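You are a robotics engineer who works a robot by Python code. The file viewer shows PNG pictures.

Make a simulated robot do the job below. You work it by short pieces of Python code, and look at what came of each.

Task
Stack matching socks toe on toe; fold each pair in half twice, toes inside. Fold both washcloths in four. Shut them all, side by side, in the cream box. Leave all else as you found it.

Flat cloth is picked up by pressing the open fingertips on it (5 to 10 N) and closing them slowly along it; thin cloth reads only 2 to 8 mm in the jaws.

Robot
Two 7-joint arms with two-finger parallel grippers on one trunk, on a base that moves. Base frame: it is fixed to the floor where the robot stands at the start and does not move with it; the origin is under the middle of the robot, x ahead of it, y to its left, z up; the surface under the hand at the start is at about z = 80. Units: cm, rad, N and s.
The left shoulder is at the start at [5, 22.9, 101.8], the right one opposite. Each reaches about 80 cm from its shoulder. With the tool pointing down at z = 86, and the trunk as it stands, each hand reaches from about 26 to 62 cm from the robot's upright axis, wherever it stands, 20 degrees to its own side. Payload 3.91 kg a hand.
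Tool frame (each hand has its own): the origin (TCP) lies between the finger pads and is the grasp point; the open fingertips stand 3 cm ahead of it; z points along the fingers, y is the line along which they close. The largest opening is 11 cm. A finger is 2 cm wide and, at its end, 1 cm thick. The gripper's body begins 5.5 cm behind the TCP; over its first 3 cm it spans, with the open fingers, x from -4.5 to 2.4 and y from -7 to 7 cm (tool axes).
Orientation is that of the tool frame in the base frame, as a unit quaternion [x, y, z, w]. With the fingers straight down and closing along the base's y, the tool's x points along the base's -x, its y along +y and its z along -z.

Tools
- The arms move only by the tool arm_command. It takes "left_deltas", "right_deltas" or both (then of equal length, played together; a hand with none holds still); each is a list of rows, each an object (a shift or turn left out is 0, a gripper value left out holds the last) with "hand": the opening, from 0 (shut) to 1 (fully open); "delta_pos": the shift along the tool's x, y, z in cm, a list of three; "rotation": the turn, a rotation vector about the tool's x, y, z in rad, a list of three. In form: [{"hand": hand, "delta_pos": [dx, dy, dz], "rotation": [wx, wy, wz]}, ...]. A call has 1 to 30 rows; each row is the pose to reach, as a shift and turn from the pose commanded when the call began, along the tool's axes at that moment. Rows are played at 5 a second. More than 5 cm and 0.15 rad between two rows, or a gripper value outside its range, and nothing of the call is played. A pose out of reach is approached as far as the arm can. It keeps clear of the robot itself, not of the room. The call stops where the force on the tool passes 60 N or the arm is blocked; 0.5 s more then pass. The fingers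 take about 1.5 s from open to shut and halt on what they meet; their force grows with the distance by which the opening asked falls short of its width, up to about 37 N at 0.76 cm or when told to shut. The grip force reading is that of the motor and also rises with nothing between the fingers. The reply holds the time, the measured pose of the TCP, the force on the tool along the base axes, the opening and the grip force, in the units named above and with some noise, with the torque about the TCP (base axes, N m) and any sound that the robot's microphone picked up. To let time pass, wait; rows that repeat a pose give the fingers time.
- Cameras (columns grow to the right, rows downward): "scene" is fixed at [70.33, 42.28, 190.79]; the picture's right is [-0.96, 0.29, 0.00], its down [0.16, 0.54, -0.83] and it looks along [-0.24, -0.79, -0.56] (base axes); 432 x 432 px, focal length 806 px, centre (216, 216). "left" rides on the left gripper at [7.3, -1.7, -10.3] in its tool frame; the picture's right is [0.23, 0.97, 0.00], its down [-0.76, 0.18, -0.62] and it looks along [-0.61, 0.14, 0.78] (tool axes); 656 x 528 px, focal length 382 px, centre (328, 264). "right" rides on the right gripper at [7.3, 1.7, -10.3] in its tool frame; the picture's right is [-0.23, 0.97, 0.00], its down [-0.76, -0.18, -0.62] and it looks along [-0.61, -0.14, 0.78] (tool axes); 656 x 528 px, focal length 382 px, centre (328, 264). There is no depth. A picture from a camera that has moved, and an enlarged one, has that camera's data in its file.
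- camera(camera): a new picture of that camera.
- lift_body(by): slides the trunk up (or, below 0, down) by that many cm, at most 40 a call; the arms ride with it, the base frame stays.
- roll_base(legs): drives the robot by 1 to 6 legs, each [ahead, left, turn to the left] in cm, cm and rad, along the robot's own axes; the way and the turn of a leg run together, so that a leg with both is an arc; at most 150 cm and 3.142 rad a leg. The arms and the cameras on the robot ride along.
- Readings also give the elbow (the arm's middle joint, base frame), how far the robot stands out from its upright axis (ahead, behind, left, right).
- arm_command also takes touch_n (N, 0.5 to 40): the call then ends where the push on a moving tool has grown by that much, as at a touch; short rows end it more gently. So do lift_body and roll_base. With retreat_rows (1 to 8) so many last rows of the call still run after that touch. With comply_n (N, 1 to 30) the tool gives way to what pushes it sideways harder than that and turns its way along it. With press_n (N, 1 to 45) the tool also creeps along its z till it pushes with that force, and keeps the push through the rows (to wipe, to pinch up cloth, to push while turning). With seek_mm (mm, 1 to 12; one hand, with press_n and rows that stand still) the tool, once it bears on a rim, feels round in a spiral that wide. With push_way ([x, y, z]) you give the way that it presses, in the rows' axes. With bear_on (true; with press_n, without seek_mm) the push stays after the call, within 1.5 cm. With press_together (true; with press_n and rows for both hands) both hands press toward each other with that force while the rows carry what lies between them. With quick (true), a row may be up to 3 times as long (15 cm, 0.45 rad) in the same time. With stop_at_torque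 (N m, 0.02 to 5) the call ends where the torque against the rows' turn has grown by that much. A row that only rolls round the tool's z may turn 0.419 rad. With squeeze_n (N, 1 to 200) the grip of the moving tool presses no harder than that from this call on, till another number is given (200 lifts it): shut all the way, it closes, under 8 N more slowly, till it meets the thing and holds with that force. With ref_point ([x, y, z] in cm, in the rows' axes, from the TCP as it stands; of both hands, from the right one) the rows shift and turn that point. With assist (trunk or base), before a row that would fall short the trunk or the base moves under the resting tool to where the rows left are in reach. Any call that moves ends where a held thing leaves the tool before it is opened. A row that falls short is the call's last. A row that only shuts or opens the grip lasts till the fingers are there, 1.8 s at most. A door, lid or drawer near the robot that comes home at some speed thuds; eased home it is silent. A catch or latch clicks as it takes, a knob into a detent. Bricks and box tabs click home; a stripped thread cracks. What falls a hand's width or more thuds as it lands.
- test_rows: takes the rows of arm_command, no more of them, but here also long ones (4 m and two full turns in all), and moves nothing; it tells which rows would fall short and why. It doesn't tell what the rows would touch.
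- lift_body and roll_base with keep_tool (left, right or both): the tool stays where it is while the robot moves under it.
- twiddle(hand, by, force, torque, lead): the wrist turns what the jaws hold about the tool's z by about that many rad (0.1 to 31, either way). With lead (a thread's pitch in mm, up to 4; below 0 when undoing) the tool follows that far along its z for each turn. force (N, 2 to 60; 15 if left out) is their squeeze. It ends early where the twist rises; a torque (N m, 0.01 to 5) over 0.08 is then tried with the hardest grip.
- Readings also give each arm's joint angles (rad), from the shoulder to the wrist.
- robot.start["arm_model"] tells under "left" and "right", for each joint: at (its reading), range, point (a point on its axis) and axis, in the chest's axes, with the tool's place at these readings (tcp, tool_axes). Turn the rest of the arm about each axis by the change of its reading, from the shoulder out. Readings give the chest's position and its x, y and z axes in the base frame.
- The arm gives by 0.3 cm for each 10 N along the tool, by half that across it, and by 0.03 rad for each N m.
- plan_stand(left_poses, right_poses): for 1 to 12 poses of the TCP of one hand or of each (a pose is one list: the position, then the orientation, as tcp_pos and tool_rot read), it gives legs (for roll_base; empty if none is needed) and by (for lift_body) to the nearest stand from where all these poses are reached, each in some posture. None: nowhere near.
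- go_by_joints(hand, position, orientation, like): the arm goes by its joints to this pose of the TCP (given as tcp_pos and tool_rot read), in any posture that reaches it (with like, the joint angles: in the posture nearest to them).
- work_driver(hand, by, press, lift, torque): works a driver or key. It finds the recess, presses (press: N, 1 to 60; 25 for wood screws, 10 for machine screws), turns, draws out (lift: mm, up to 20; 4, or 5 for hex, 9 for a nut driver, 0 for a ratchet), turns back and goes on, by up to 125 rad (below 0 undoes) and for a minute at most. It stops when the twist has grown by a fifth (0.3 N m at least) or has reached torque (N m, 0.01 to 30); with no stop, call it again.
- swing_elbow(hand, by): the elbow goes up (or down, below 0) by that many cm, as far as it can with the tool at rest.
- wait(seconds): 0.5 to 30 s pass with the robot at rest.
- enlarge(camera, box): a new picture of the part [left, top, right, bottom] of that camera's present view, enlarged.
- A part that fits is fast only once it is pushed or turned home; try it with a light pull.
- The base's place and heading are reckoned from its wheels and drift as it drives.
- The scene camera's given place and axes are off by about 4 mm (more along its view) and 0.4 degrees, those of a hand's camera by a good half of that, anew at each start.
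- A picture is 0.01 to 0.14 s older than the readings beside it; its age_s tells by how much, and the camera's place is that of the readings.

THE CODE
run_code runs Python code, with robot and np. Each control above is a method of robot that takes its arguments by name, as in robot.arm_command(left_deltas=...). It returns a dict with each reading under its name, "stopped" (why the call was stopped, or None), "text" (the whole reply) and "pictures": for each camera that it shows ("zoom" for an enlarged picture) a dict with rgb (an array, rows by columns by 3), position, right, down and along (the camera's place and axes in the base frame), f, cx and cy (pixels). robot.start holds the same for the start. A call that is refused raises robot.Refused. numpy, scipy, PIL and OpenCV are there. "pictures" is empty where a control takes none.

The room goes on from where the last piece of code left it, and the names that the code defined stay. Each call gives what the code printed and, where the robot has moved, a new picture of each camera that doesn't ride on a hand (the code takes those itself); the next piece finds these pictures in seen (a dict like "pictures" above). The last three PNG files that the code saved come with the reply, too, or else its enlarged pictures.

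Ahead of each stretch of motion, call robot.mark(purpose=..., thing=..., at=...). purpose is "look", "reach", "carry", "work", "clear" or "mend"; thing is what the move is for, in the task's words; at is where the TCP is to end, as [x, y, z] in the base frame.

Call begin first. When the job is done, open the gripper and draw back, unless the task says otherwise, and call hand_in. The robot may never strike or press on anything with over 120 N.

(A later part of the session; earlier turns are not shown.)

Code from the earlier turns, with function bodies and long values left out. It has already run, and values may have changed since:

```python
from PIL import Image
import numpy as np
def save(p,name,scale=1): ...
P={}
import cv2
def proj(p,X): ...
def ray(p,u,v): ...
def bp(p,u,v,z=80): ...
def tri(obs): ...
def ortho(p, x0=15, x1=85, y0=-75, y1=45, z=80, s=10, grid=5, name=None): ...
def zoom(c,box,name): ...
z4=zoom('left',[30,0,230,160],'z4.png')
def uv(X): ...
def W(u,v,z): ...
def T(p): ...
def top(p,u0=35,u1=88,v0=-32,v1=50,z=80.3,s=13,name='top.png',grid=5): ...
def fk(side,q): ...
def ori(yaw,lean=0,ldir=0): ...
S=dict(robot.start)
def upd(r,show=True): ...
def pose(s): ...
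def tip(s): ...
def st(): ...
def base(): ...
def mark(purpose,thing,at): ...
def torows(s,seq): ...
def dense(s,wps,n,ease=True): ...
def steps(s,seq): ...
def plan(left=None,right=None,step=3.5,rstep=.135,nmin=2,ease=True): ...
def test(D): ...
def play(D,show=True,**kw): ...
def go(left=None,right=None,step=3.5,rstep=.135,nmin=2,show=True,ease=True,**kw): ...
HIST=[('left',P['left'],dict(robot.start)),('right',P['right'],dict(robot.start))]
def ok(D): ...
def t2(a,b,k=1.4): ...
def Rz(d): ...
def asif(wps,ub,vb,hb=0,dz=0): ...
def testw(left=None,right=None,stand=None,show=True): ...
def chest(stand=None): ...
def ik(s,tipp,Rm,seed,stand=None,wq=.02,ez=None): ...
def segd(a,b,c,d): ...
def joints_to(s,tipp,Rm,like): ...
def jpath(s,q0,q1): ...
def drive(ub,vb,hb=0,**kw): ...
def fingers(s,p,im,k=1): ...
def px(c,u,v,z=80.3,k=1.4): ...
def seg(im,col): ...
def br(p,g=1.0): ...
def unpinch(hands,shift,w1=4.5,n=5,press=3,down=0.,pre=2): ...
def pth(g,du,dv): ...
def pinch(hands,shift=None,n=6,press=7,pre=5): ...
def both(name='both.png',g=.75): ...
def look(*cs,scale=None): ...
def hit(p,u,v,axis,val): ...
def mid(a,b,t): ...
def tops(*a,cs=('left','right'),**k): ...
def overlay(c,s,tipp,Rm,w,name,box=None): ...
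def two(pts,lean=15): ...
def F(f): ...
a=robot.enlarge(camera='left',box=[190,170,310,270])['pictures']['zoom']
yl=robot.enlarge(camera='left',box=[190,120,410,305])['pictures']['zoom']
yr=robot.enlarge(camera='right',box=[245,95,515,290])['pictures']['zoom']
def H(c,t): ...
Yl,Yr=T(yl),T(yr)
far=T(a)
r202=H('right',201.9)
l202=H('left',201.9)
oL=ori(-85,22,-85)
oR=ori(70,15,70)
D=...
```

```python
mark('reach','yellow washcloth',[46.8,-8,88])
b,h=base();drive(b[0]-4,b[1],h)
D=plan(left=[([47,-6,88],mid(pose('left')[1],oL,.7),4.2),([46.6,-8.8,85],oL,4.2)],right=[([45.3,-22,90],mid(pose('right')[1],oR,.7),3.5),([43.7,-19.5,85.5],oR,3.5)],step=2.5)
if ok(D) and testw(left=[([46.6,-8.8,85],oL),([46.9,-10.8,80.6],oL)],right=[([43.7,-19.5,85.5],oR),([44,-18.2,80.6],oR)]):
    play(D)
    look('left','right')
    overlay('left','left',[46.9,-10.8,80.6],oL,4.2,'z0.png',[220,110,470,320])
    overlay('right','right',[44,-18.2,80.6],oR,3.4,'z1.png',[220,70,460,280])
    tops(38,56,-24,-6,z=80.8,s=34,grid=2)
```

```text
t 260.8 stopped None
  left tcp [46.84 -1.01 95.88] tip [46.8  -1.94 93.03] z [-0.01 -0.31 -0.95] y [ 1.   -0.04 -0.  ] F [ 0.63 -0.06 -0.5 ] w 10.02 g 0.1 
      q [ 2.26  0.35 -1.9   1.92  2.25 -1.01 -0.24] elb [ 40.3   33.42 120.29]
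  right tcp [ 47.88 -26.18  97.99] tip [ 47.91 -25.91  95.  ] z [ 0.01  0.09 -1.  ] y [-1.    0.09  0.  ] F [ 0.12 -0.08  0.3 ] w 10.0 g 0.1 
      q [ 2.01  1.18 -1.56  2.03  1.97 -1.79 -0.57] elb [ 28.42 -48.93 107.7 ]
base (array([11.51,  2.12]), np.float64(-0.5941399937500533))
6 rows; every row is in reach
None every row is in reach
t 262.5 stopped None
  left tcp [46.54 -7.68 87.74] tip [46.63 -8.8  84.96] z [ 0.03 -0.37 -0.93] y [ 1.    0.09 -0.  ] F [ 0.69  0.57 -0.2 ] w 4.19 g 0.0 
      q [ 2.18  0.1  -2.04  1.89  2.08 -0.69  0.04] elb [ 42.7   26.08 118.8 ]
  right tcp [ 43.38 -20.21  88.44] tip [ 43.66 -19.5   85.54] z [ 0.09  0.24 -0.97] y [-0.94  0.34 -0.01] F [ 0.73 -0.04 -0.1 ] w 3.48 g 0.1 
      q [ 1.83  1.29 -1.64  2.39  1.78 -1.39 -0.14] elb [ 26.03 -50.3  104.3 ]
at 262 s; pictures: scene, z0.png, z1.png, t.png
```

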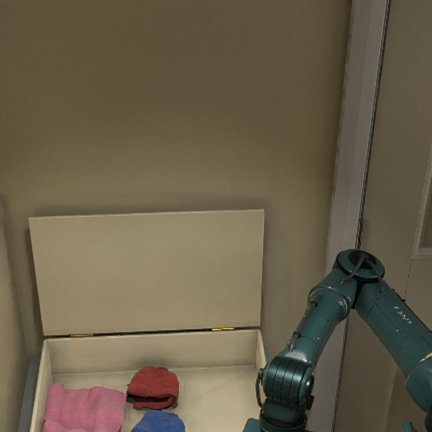

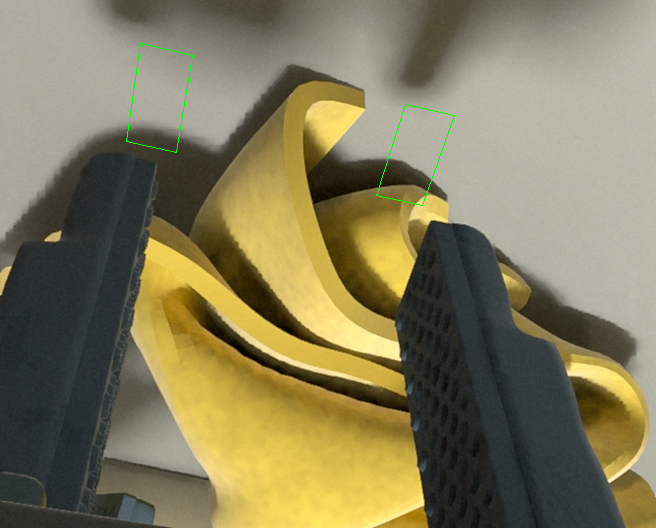

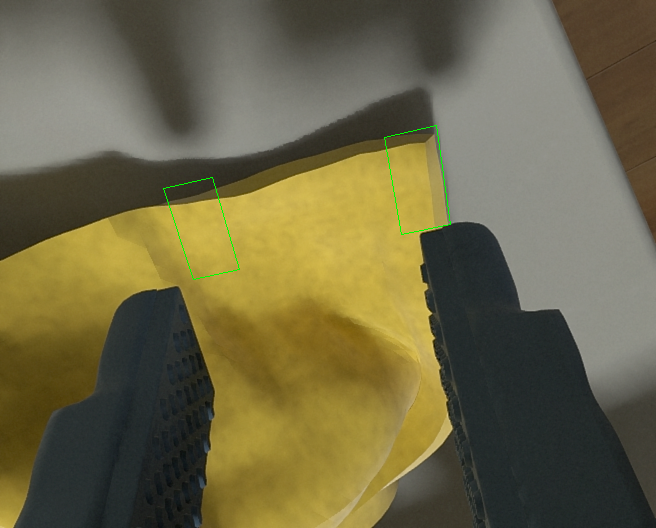

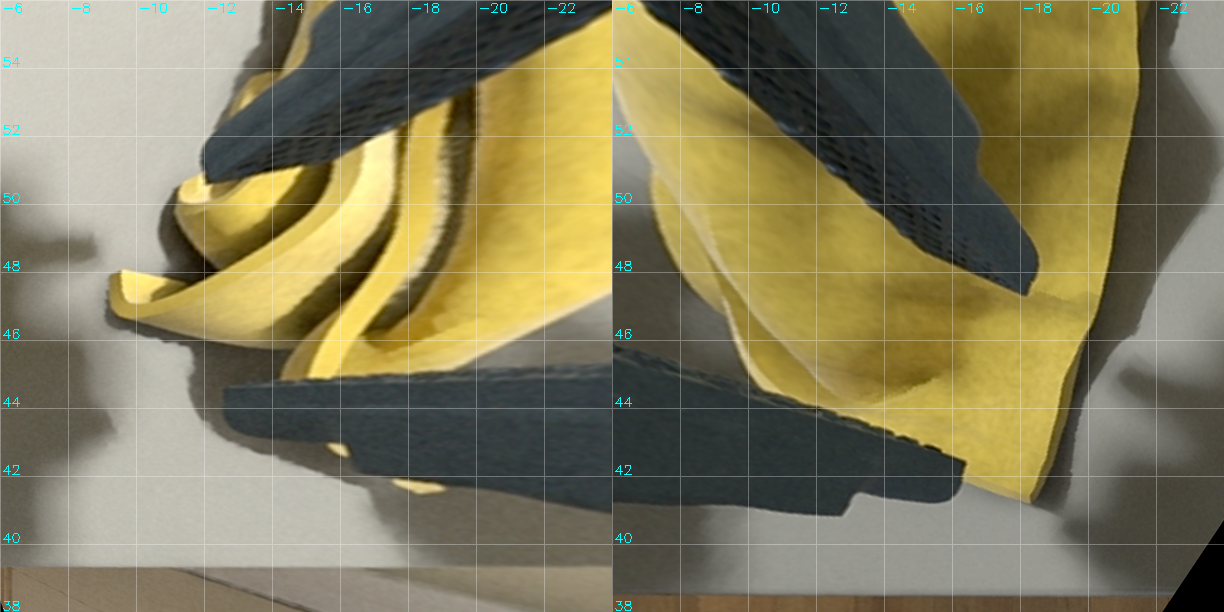

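```python
mark('reach','yellow washcloth',[46.5,-9.8,83.2])
go(left=[([46.6,-9.8,83],oL,3.6),([46.6,-10.6,81.2],oL,3.6)],right=[([43.6,-18.6,83.2],oR,3.3),([43.7,-18.2,81.4],oR,3.3)],step=1.2,show=False)
r=robot.arm_command(left_deltas=[{}]*6,right_deltas=[{}]*6,press_n=6);upd(r)
both()
```

```text
t 265.4 stopped None
  left tcp [46.53 -9.88 83.28] tip [ 46.65 -11.01  80.5 ] z [ 0.04 -0.38 -0.93] y [1.   0.09 0.01] F [0.53 0.84 5.8 ] w 3.59 g 0.0 
      q [ 2.11 -0.01 -2.1   1.84  1.98 -0.59  0.13] elb [ 43.9   22.66 116.8 ]
  right tcp [ 43.53 -18.72  83.57] tip [ 43.78 -17.98  80.67] z [ 0.08  0.25 -0.97] y [-0.94  0.34  0.01] F [ 1.24 -0.95  3.3 ] w 3.18 g 0.1 
      q [ 1.7   1.25 -1.71  2.4   1.62 -1.27 -0.09] elb [ 27.58 -49.82 103.  ]
at 265 s; pictures: scene, both.png
```

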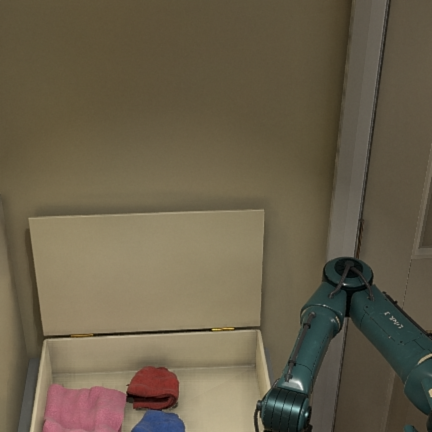

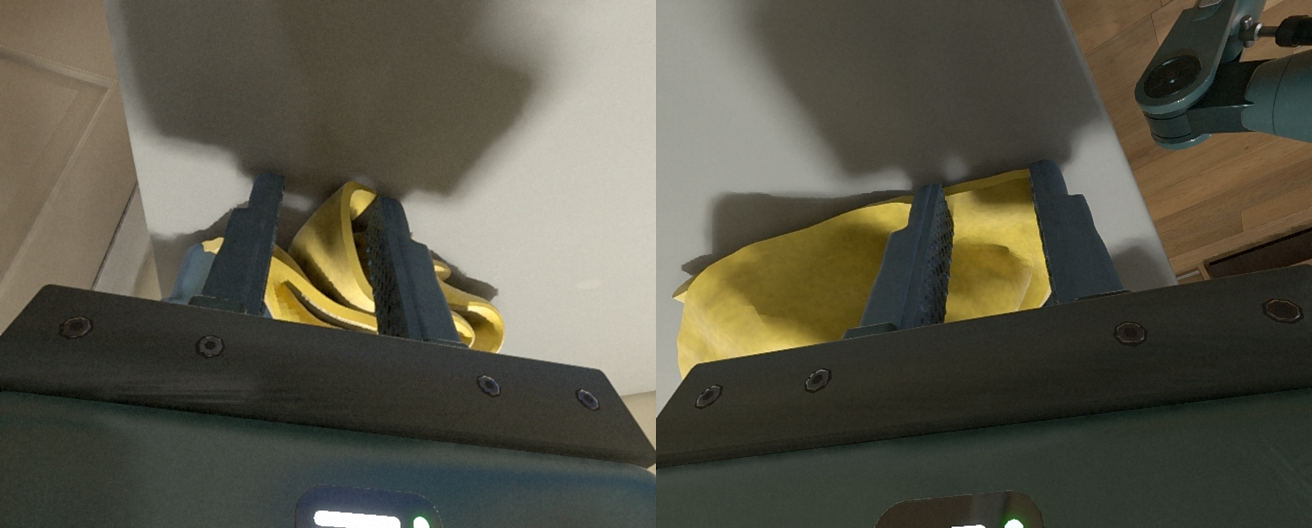

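```python
mark('work','yellow washcloth',[46.5,-9.8,83.2])
pinch(['left','right'],n=4,pre=2,press=6.5)
both('b0.png')
if min(S['left_gripper_width'],S['right_gripper_width'])>.2:
    gl,gr=tip('left').copy(),tip('right').copy()
    mark('work','yellow washcloth',gl+[1,7,11])
    go(left=[(gl+[0,2,3],None,0),(gl+[1,7,8],ori(-88,18,-88),0)],right=[(gr+[0,-.3,3],None,0),(gr+[2,0,8],ori(80,15,80),0)],step=1.5)
    both()
```

```text
t 268.3 stopped None
  left tcp [46.56 -9.99 83.12] tip [ 46.68 -11.13  80.35] z [ 0.04 -0.38 -0.92] y [1.   0.09 0.01] F [0.66 1.17 6.3 ] w 0.29 g 37.5 
      q [ 2.1  -0.01 -2.1   1.84  1.97 -0.59  0.13] elb [ 43.92  22.54 116.7 ]
  right tcp [ 43.57 -18.63  83.53] tip [ 43.83 -17.89  80.63] z [ 0.09  0.25 -0.97] y [-0.94  0.34  0.  ] F [ 0.73 -0.96  6.2 ] w 0.37 g 36.8 
      q [ 1.7   1.24 -1.71  2.4   1.61 -1.27 -0.08] elb [ 27.79 -49.79 102.99]
t 270.6 stopped None
  left tcp [47.69 -3.24 90.93] tip [47.71 -4.16 88.07] z [ 0.01 -0.31 -0.95] y [ 1.    0.03 -0.  ] F [ 1.04 -0.07 -0.7 ] w 0.28 g 37.5 
      q [ 2.19  0.25 -1.97  1.9   2.14 -0.9  -0.12] elb [ 42.12  30.45 118.81]
  right tcp [ 45.69 -18.69  91.27] tip [ 45.82 -17.92  88.37] z [ 0.04  0.26 -0.97] y [-0.98  0.18  0.  ] F [ 0.51  0.01 -0.1 ] w 0.35 g 37.2 
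      q [ 1.82  1.18 -1.55  2.25  1.89 -1.45 -0.3 ] elb [ 29.32 -48.94 105.31]
at 271 s; pictures: scene, b0.png, both.png
```

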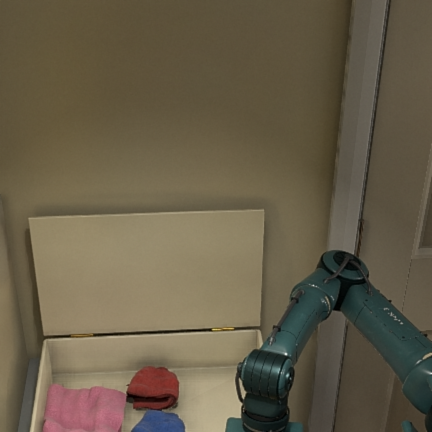

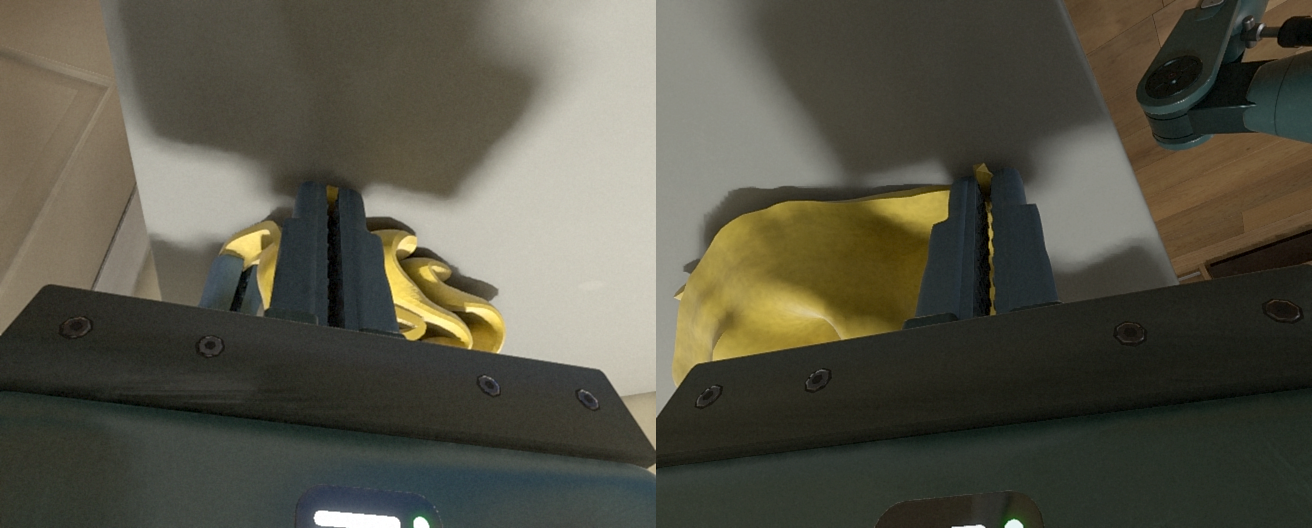

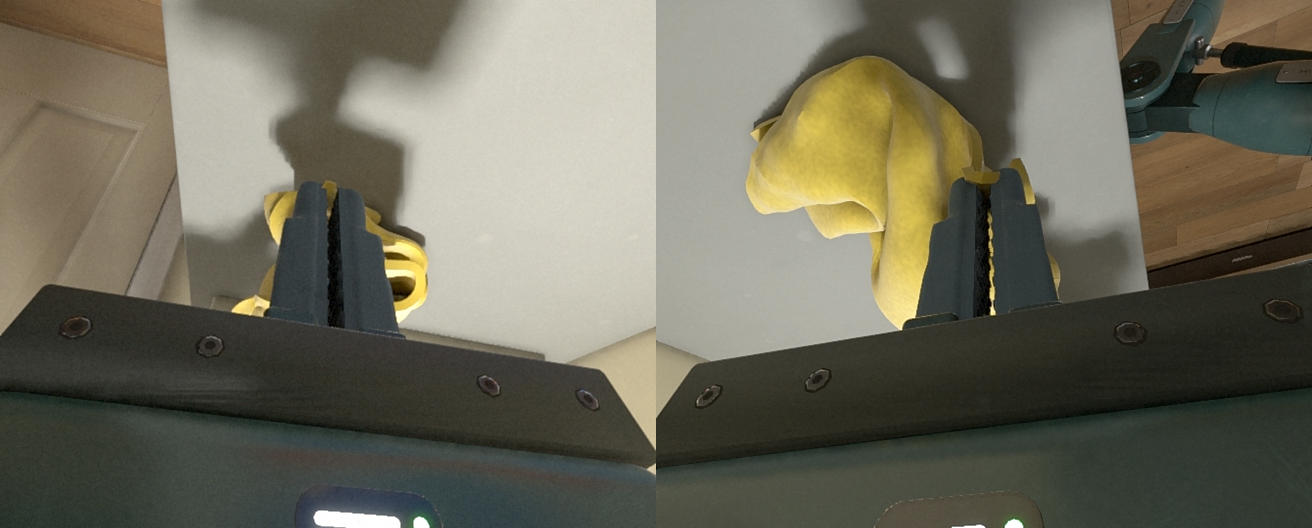

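```python
oL=ori(-90,15,-90);oR=ori(90,15,90)
mark('work','yellow washcloth',[48,20.3,113])
D=plan(left=[([49,3,98],oL),([49,11,107],oL),([48,19.5,110],oL)],right=[([48,-15.5,98],oR),([49,-10,107],oR),([48,-2.5,110],oR)],step=2.2)
if ok(D):
    play(D)
    look('left','right',scale=1.3)
```

```text
20 rows; every row is in reach
t 275.0 stopped None
  left tcp [ 47.97  20.22 112.93] tip [ 47.97  19.45 110.03] z [-0.   -0.26 -0.97] y [ 1.  0. -0.] F [ 0.61  0.03 -0.9 ] w 0.28 g 36.7 
      q [ 2.51  0.84 -1.81  1.71  2.42 -1.72 -0.58] elb [ 30.59  46.5  119.41]
  right tcp [ 47.88  -3.24 112.84] tip [ 47.88  -2.46 109.94] z [ 0.    0.26 -0.97] y [-1.   -0.01 -0.  ] F [ 0.43 -0.52 -0.2 ] w 0.34 g 37.0 
      q [ 2.18  0.48 -1.38  1.62  2.25 -1.72 -0.25] elb [ 39.26 -33.87 118.28]
at 277 s; pictures: scene, left.png, right.png
```

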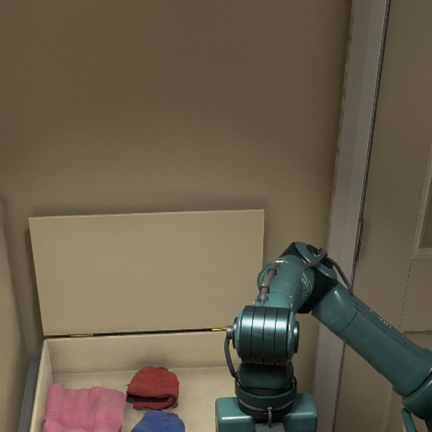

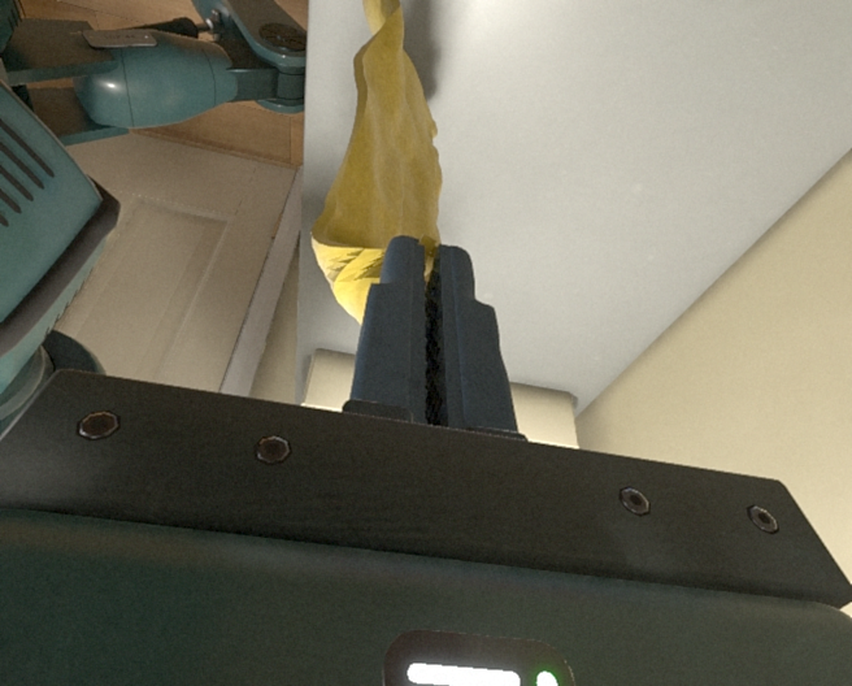

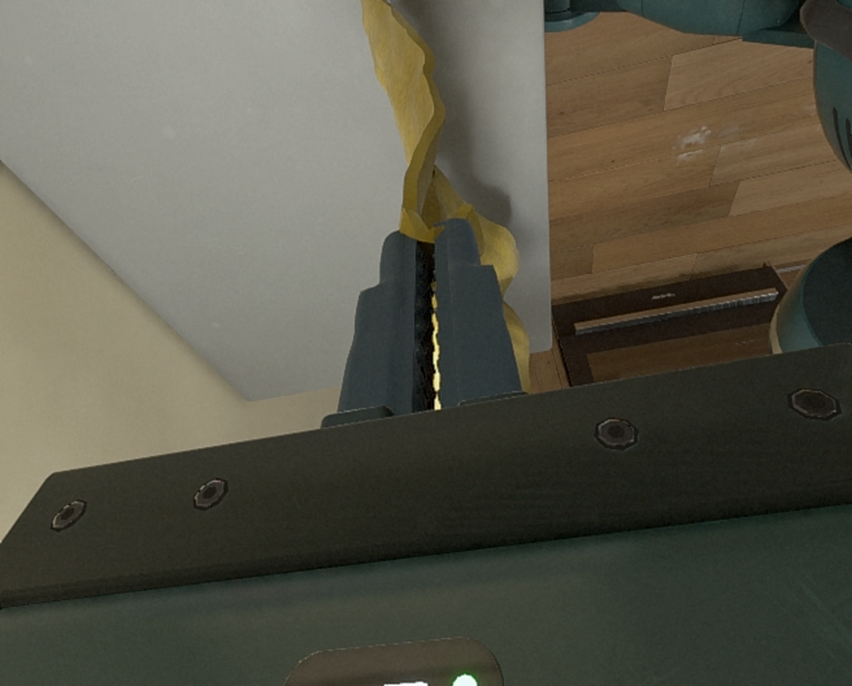

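```python
mark('work','yellow washcloth',[48,21.8,112])
go(left=[([47.5,21,109],)],right=[([47.5,-3,109],)],step=.7)
look('left','right',scale=1.3)
```

```text
t 278.7 stopped None
  left tcp [ 47.49  21.76 112.  ] tip [ 47.48  21.   109.1 ] z [-0.   -0.25 -0.97] y [ 1.    0.01 -0.  ] F [ 0.8  -1.26 -0.7 ] w 0.28 g 37.2 
      q [ 2.5   0.9  -1.81  1.76  2.4  -1.73 -0.59] elb [ 29.9   47.69 118.31]
  right tcp [ 47.54  -3.83 111.97] tip [ 47.54  -3.05 109.07] z [ 0.    0.26 -0.97] y [-1.   -0.01 -0.  ] F [0.75 1.2  0.3 ] w 0.34 g 37.0 
      q [ 2.18  0.52 -1.4   1.67  2.25 -1.7  -0.25] elb [ 38.83 -34.79 118.09]
at 280 s; pictures: scene, left.png, right.png
```

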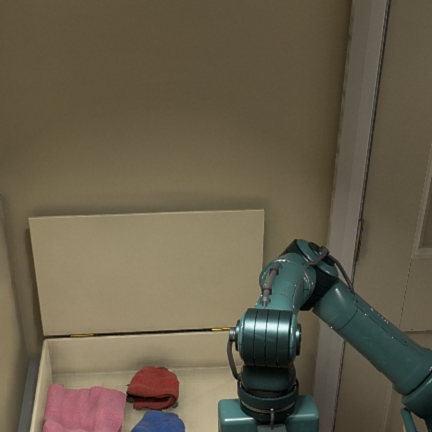

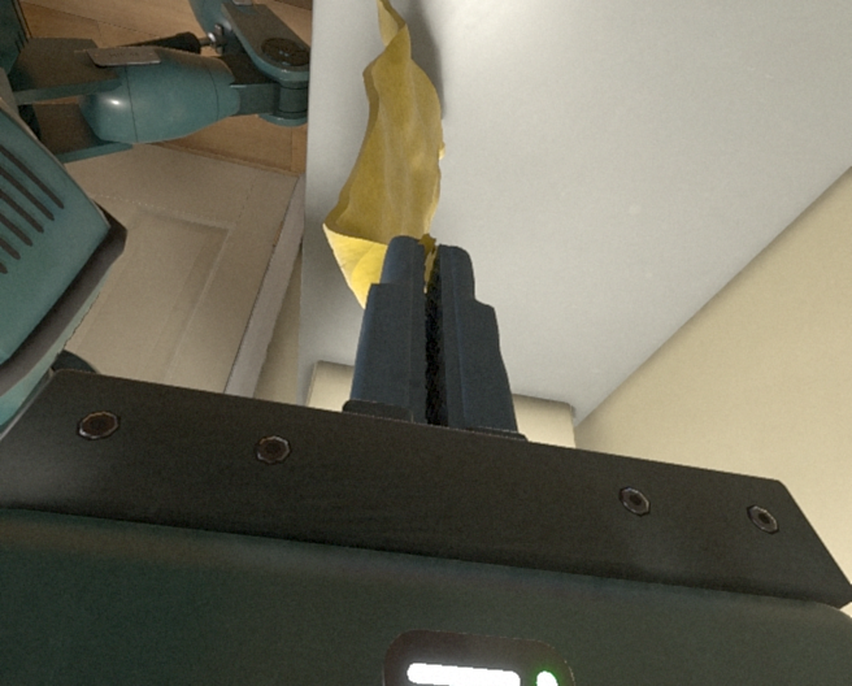

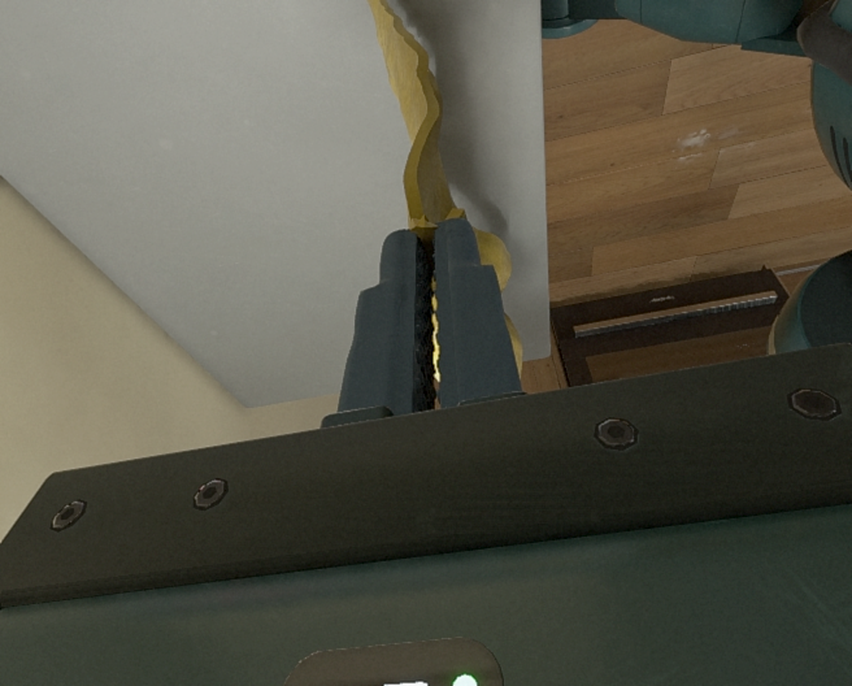

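```python
vl,vr=20.8,-2.9
def oLf(lean,f=0,yaw=-90): return F(f)@ori(yaw,abs(lean),-90 if lean>=0 else 90)
Lw=[([47.3,vl,106.5],oLf(5)),([49.5,vl,104.3],oLf(0)),([54,vl,101.8],oLf(-4)),([61,vl,96.7],oLf(-12)),([69,vl,89.5],oLf(-20))]
Rw=[([47.3,vr,106.5],oR),([49.5,vr,104.3],oR),([54,vr,101.8],oR),([61,vr,96.7],oR),([69,vr,89.5],oR)]
D=plan(left=Lw,right=Rw,step=1.6)
print([np.round(a[0]-b[0],1) for a,b in zip(D['left'],D['right'])][::4])
if ok(D):
    mark('work','yellow washcloth',[69,19.8,92.3])
    play(D)
    look('left','right',scale=1.3)
    tops(42,76,-10,28,z=80.4,s=17,grid=2)
```

```text
[array([ 0. , 25.4,  0.5]), array([-1.2, 24.7,  1.6]), array([-1.5, 24.4,  0.9]), array([-1. , 24.1,  0.8]), array([-0.6, 23.8,  0.5]), array([-0.3, 23.6,  0.2]), array([-0. , 23.5, -0. ])]
26 rows; every row is in reach
t 285.6 stopped None
  left tcp [69.02 19.62 92.25] tip [69.02 20.63 89.42] z [-0.    0.34 -0.94] y [ 1. -0. -0.] F [ 0.58 -0.28 -0.3 ] w 0.28 g 37.1 
      q [ 2.    0.26 -2.12  1.09  1.88 -1.64 -0.88] elb [ 44.92  30.78 113.59]
  right tcp [69.01 -3.73 92.36] tip [69.   -2.94 89.46] z [-0.    0.26 -0.97] y [-1.  0.  0.] F [ 0.53 -0.08  0.1 ] w 0.34 g 37.2 
      q [ 1.75  0.28 -1.59  1.04  1.9  -1.5  -0.81] elb [ 46.08 -27.8  107.19]
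at 286 s; pictures: scene, left.png, right.png, t.png
```

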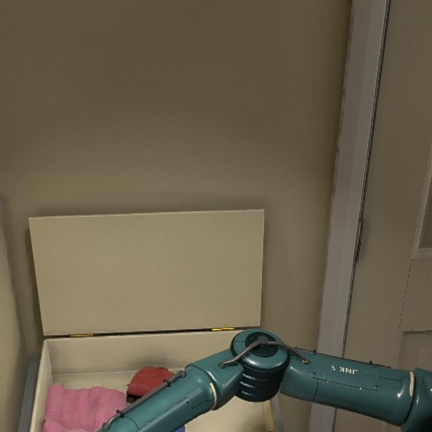

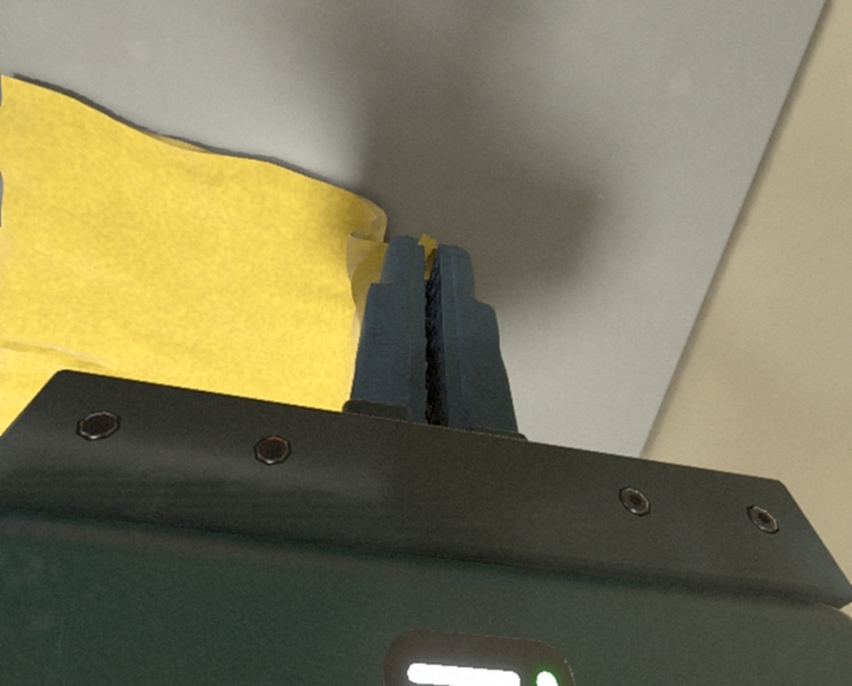

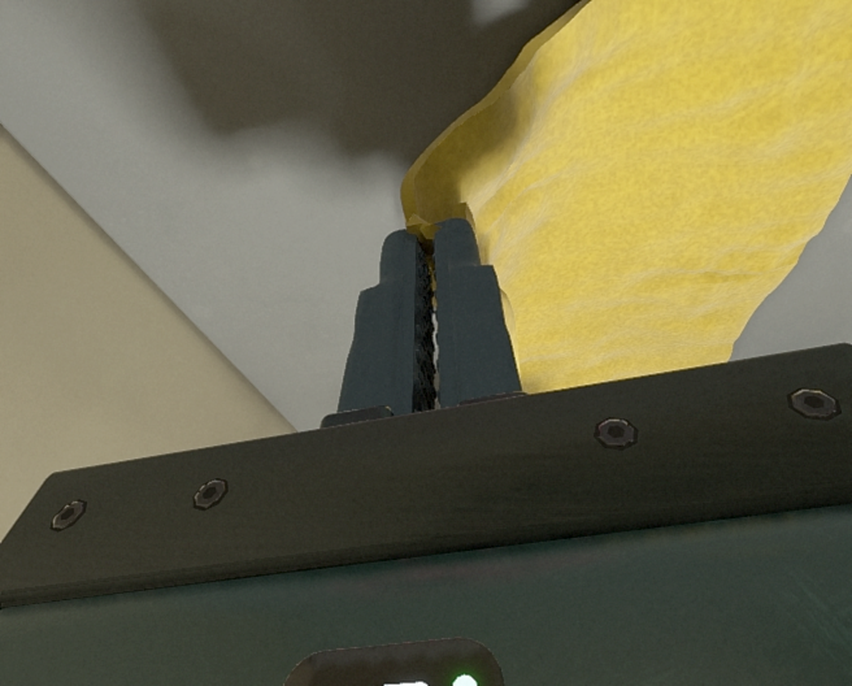

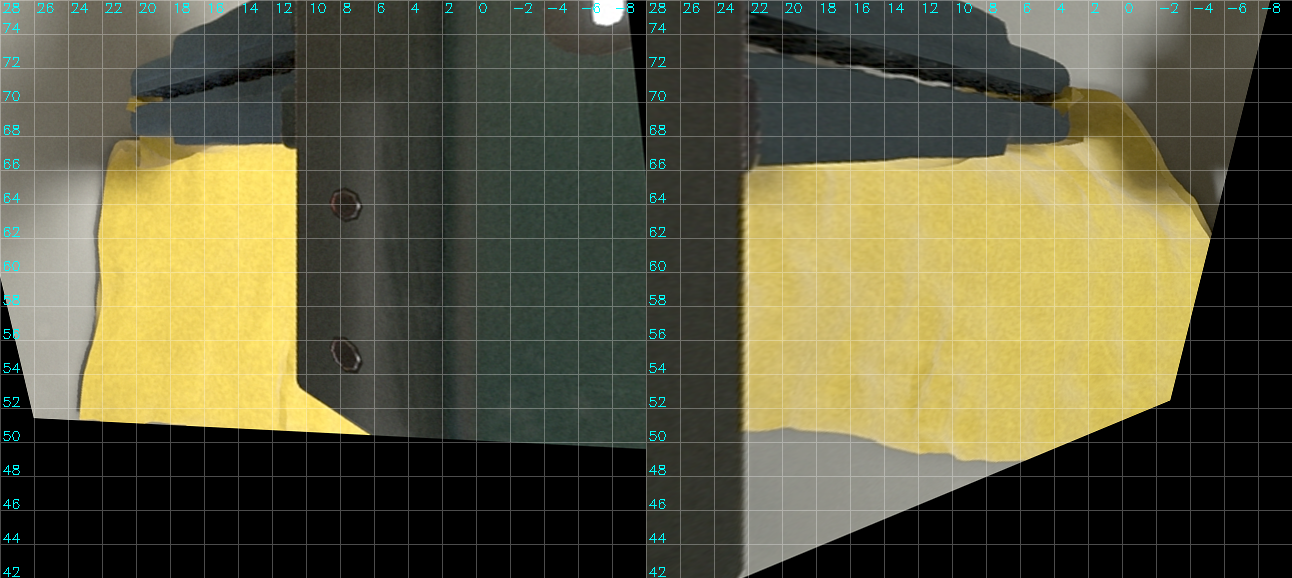

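```python
mark('work','yellow washcloth',[52,20,87.7])
Lw=[([66,20.6,91.8],oLf(-20)),([60.5,20.6,91.7],oLf(-20,8)),([55.5,20.5,88.3],oLf(-20,14)),([52.8,20.5,85],oLf(-20,18))]
Rw=[([65.5,-3,91.5],oR),([59.8,-3.1,91.3],F(8)@oR),([54.8,-3.2,88],F(14)@ori(90,12,90)),([52,-3.2,85],F(18)@ori(90,10,90))]
D=plan(left=Lw,right=Rw,step=1.6)
if ok(D):
    play(D)
    look('left','right',scale=1.3)
    tops(42,72,-10,28,z=80.5,s=17,grid=2)
```

```text
17 rows; every row is in reach
t 289.5 stopped None
  left tcp [51.88 19.56 87.71] tip [52.76 20.58 85.03] z [ 0.29  0.34 -0.89] y [ 0.95 -0.    0.31] F [0.59 0.13 0.1 ] w 0.28 g 36.8 
      q [ 2.25  0.53 -2.21  2.17  1.59 -1.38 -0.02] elb [ 39.1   38.77 118.4 ]
  right tcp [51.05 -3.64 87.81] tip [51.96 -3.12 85.  ] z [ 0.3   0.17 -0.94] y [-0.95  0.   -0.31] F [0.64 0.35 0.4 ] w 0.31 g 36.5 
      q [ 1.87  0.58 -1.75  2.15  1.46 -1.25  0.  ] elb [ 41.98 -36.54 109.51]
at 289 s; pictures: scene, left.png, right.png, t.png
```

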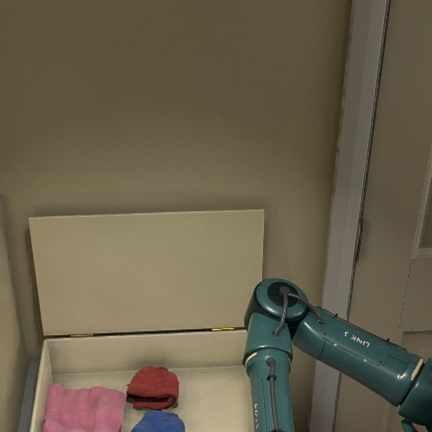

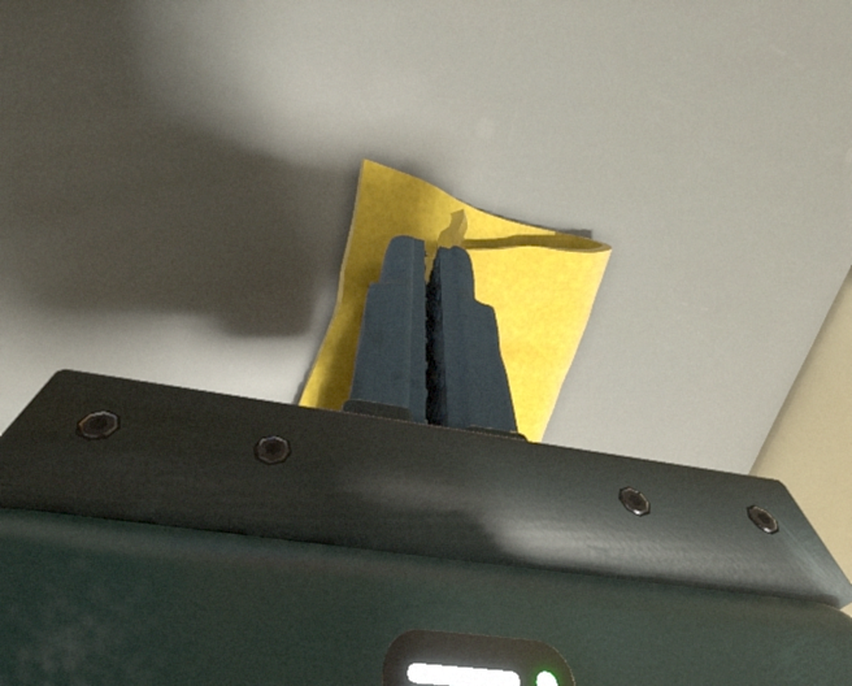

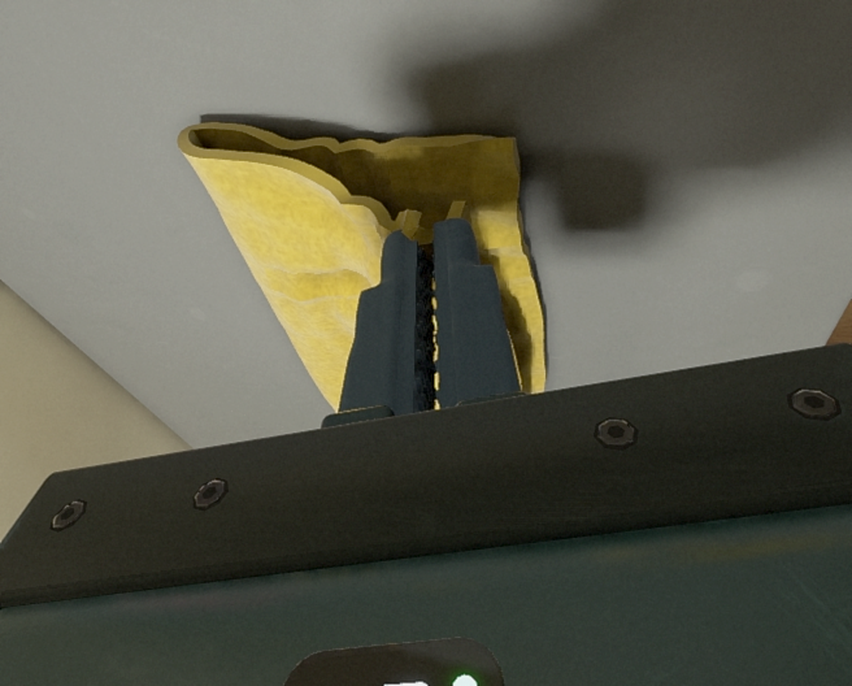

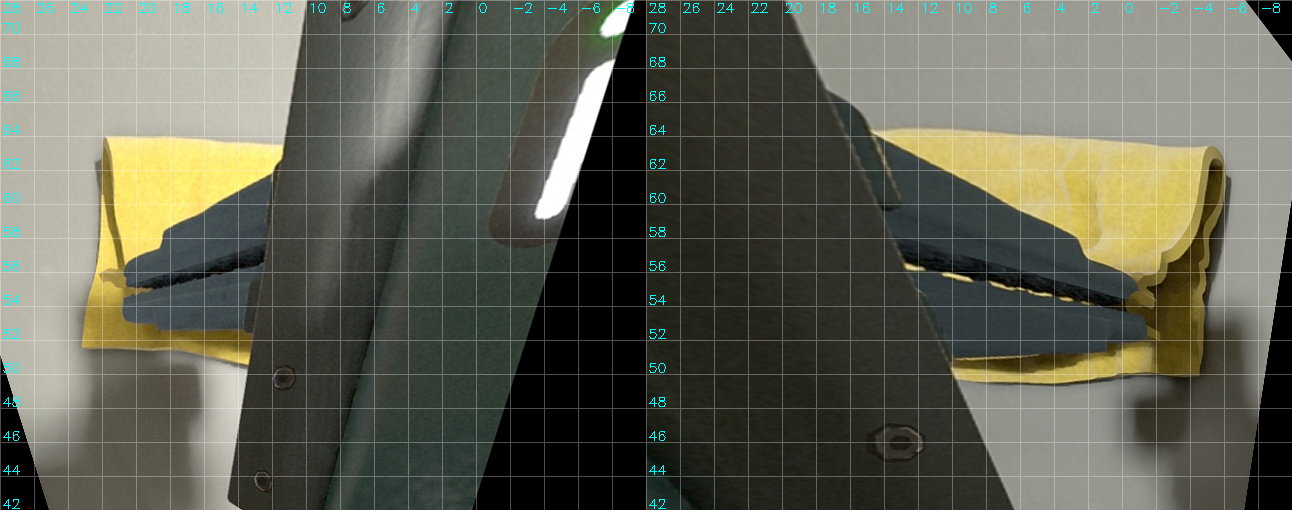

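```python
mark('work','yellow washcloth',[51,20,84.5])
oLe=oLf(-14,18);oRe=F(18)@ori(90,8,90)
D=plan(left=[([52.1,20.8,83.2],oLe),([51.8,21,81.8],oLe)],right=[([51.6,-3,83.2],oRe),([51.4,-2.9,81.7],oRe)],step=1)
if ok(D):
    play(D,show=False)
    mark('clear','yellow washcloth',[54,22,94])
    go(left=[([50.7,21,81.7],oLf(-14,14),3)],right=[([50,-2.9,81.6],oRe,3.6)],nmin=4,show=False)
    both('b0.png')
    go(left=[([50.3,21.2,84.5],oLf(-10,10)),([53,22,91],ori(-90,5,-90),7)],right=[([49.6,-3,84.5],oRe),([53,-4,92],ori(85,5,90),6.5)],step=2.5)
    both()
    tops(42,72,-10,28,z=80.8,s=17,grid=2)
```

```text
5 rows; every row is in reach
t 294.0 stopped None
  left tcp [53.04 22.25 94.04] tip [53.03 21.98 91.05] z [-0.   -0.09 -1.  ] y [ 1. -0. -0.] F [ 0.7   0.06 -0.7 ] w 6.98 g 0.1 
      q [ 2.23  0.88 -2.02  1.93  2.03 -1.44 -0.62] elb [ 34.28  47.45 114.01]
  right tcp [52.93 -4.26 94.98] tip [52.93 -4.   91.99] z [ 0.    0.09 -1.  ] y [-1.    0.08  0.01] F [0.39 0.09 0.2 ] w 6.5 g 0.1 
      q [ 1.95  0.49 -1.64  1.78  1.94 -1.52 -0.21] elb [ 42.46 -34.08 112.1 ]
at 294 s; pictures: scene, b0.png, both.png, t.png
```

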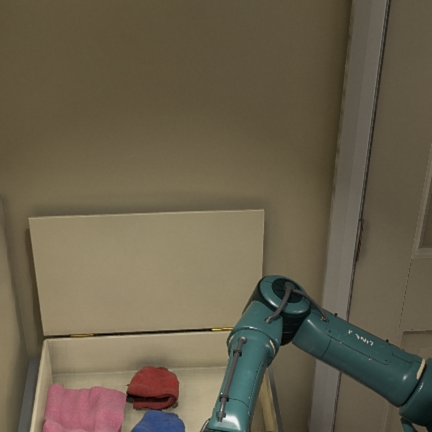

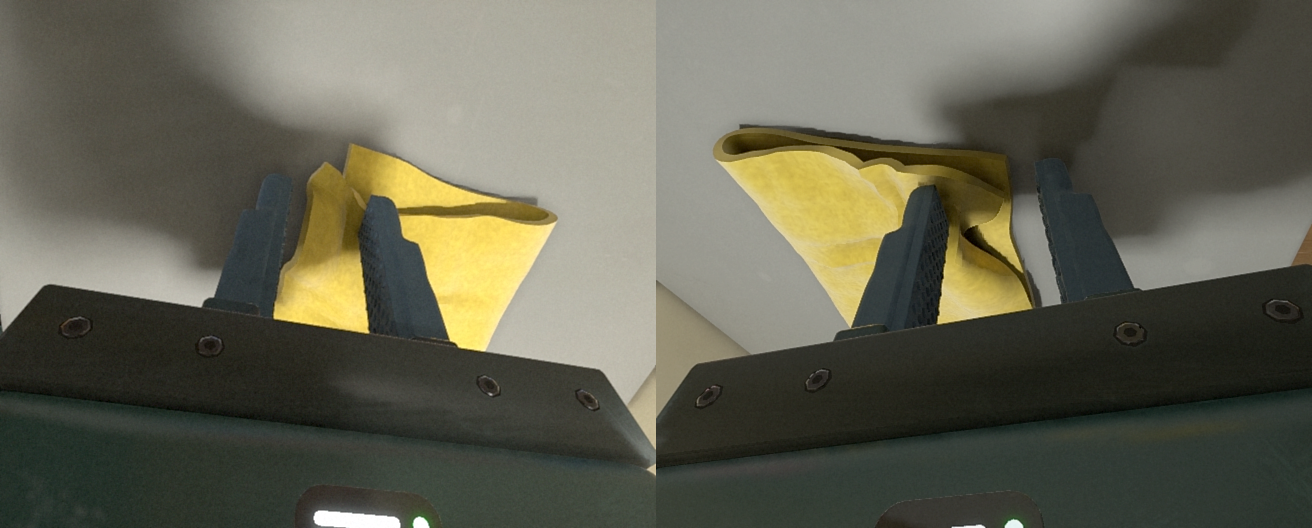

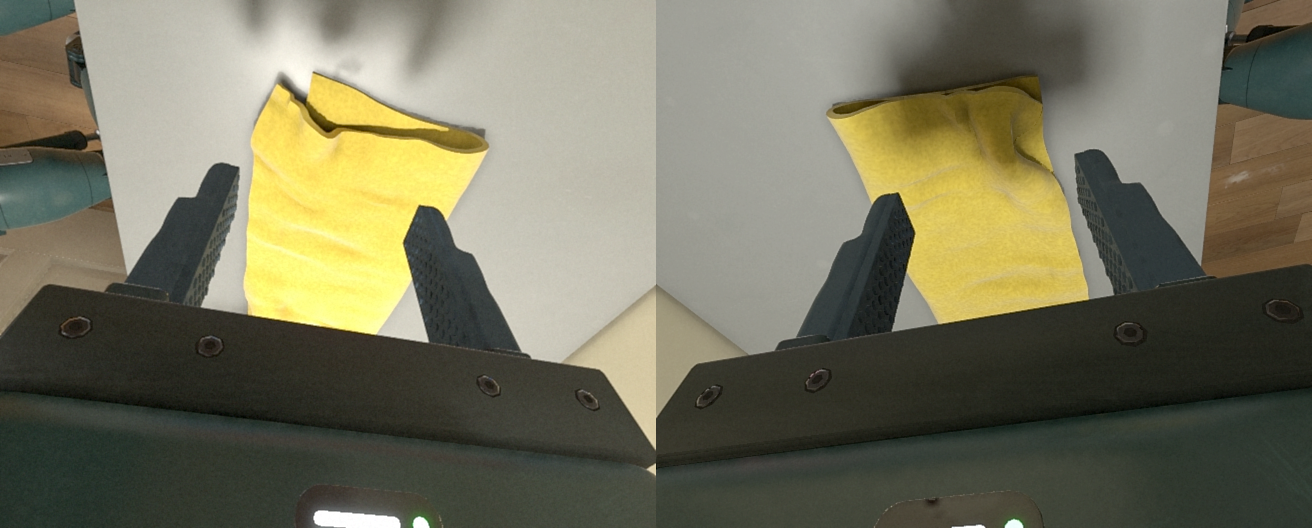

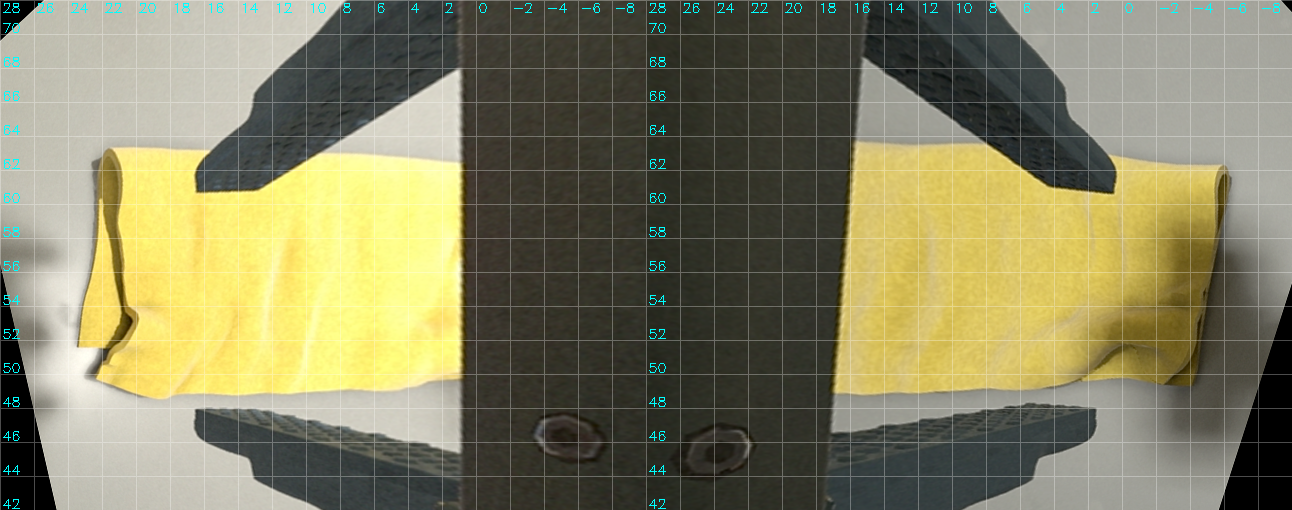

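```python
mark('reach','yellow washcloth',[56.3,8.7,83.7])
D=plan(right=[([55.5,4,90],ori(30),6.5),([56.3,8.7,85],ori(-2),6.5),([56.3,8.7,81.6],ori(-2),6.5)],left=[([52,29,93],ori(-92,20,-90),9),([52,33,94],ori(-88,40,-88),9)])
if ok(D):
    play(D,show=False)
    r=robot.arm_command(right_deltas=[{}]*6,press_n=7);upd(r,False)
    mark('work','yellow washcloth',[56.3,8.7,90])
    pinch(['right'],pre=1)
    both('b0.png')
    if S['right_gripper_width']>.7:
        g=tip('right').copy()
        go(right=[(g+[0,0,15],None,0)],step=1.8)
        both()
```

```text
15 rows; every row is in reach
t 302.7 stopped None
  left tcp [51.8  34.95 96.32] tip [51.88 33.03 94.02] z [ 0.03 -0.64 -0.77] y [1.   0.04 0.  ] F [ 0.9  0.1 -0.4] w 8.98 g 0.0 
      q [ 2.15  1.42 -1.93  1.76  2.33 -1.48 -1.15] elb [ 22.99  55.14 104.8 ]
  right tcp [56.46  8.8  83.88] tip [56.46  8.82 80.88] z [-0.  0. -1.] y [0.04 1.   0.  ] F [0.09 0.94 8.  ] w 1.03 g 33.9 
      q [ 1.86 -0.02 -1.91  1.36  1.94 -1.3   1.31] elb [ 46.14 -18.58 109.98]
t 305.3 stopped None
  left tcp [51.84 34.95 96.3 ] tip [51.92 33.02 94.  ] z [ 0.03 -0.64 -0.77] y [1.   0.04 0.  ] F [ 0.63 -0.06 -0.6 ] w 8.98 g 0.0 
      q [ 2.15  1.42 -1.93  1.76  2.33 -1.48 -1.15] elb [ 22.96  55.24 104.91]
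  right tcp [56.36  8.69 98.57] tip [56.36  8.69 95.57] z [ 0.  0. -1.] y [0.04 1.   0.  ] F [ 0.29  0.07 -0.3 ] w 1.01 g 32.9 
      q [ 2.07 -0.02 -1.75  1.22  2.1  -1.58  1.23] elb [ 43.69 -18.51 116.39]
at 307 s; pictures: scene, b0.png, both.png
```

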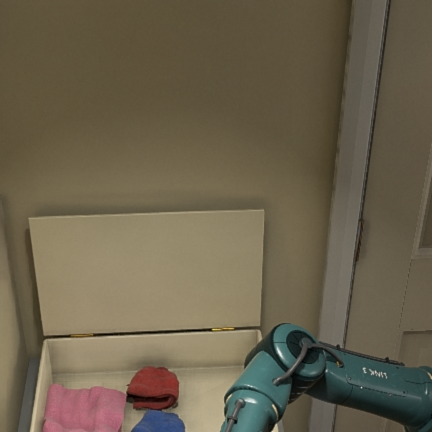

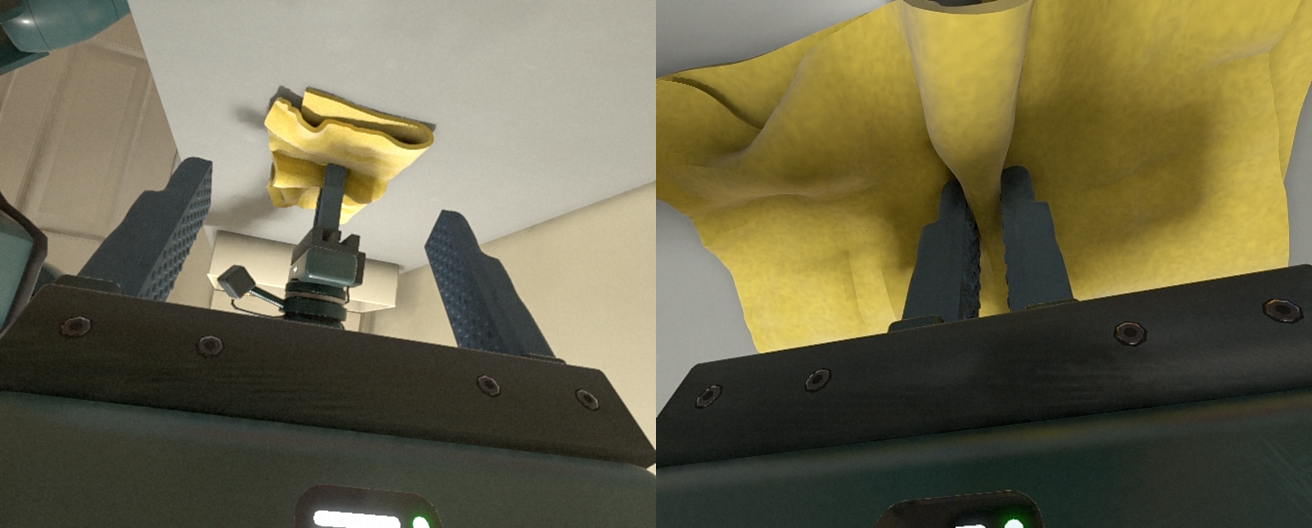

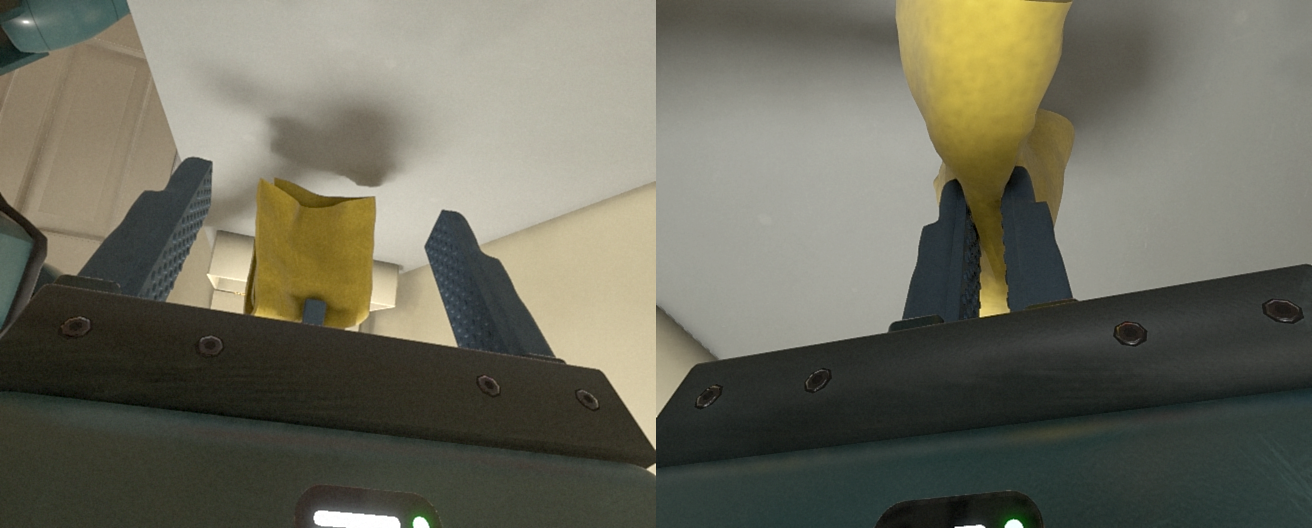

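```python
mark('carry','yellow washcloth',[49.5,-43,104])
D=plan(right=[([55,0,101],ori(-1),0),([51,-25,101.7],ori(0)),([49.5,-43.5,101],ori(0,12,-90))],step=2.8)
if ok(D):
    play(D)
    look('right',scale=1.2)
    a=robot.enlarge(camera='scene',box=[140,280,292,432])['pictures']['zoom'];save(br(a,.7),'z0.png',1.8)
```

```text
25 rows; every row is in reach
t 313.2 stopped None
  left tcp [51.85 34.97 96.29] tip [51.93 33.05 93.99] z [ 0.03 -0.64 -0.77] y [1.   0.04 0.  ] F [ 0.83  0.39 -0.4 ] w 8.98 g 0.1 
      q [ 2.15  1.42 -1.93  1.75  2.33 -1.48 -1.15] elb [ 22.99  55.15 104.79]
  right tcp [ 49.29 -42.91 103.7 ] tip [ 49.28 -43.51 100.76] z [-0.   -0.2  -0.98] y [ 0.01  0.98 -0.2 ] F [-0.03 -0.31 -0.3 ] w 1.0 g 32.5 
      q [ 2.54  1.23 -2.08  1.72  1.73 -2.02  0.39] elb [ 23.53 -49.64 110.99]
at 315 s; pictures: scene, right.png, z0.png
```

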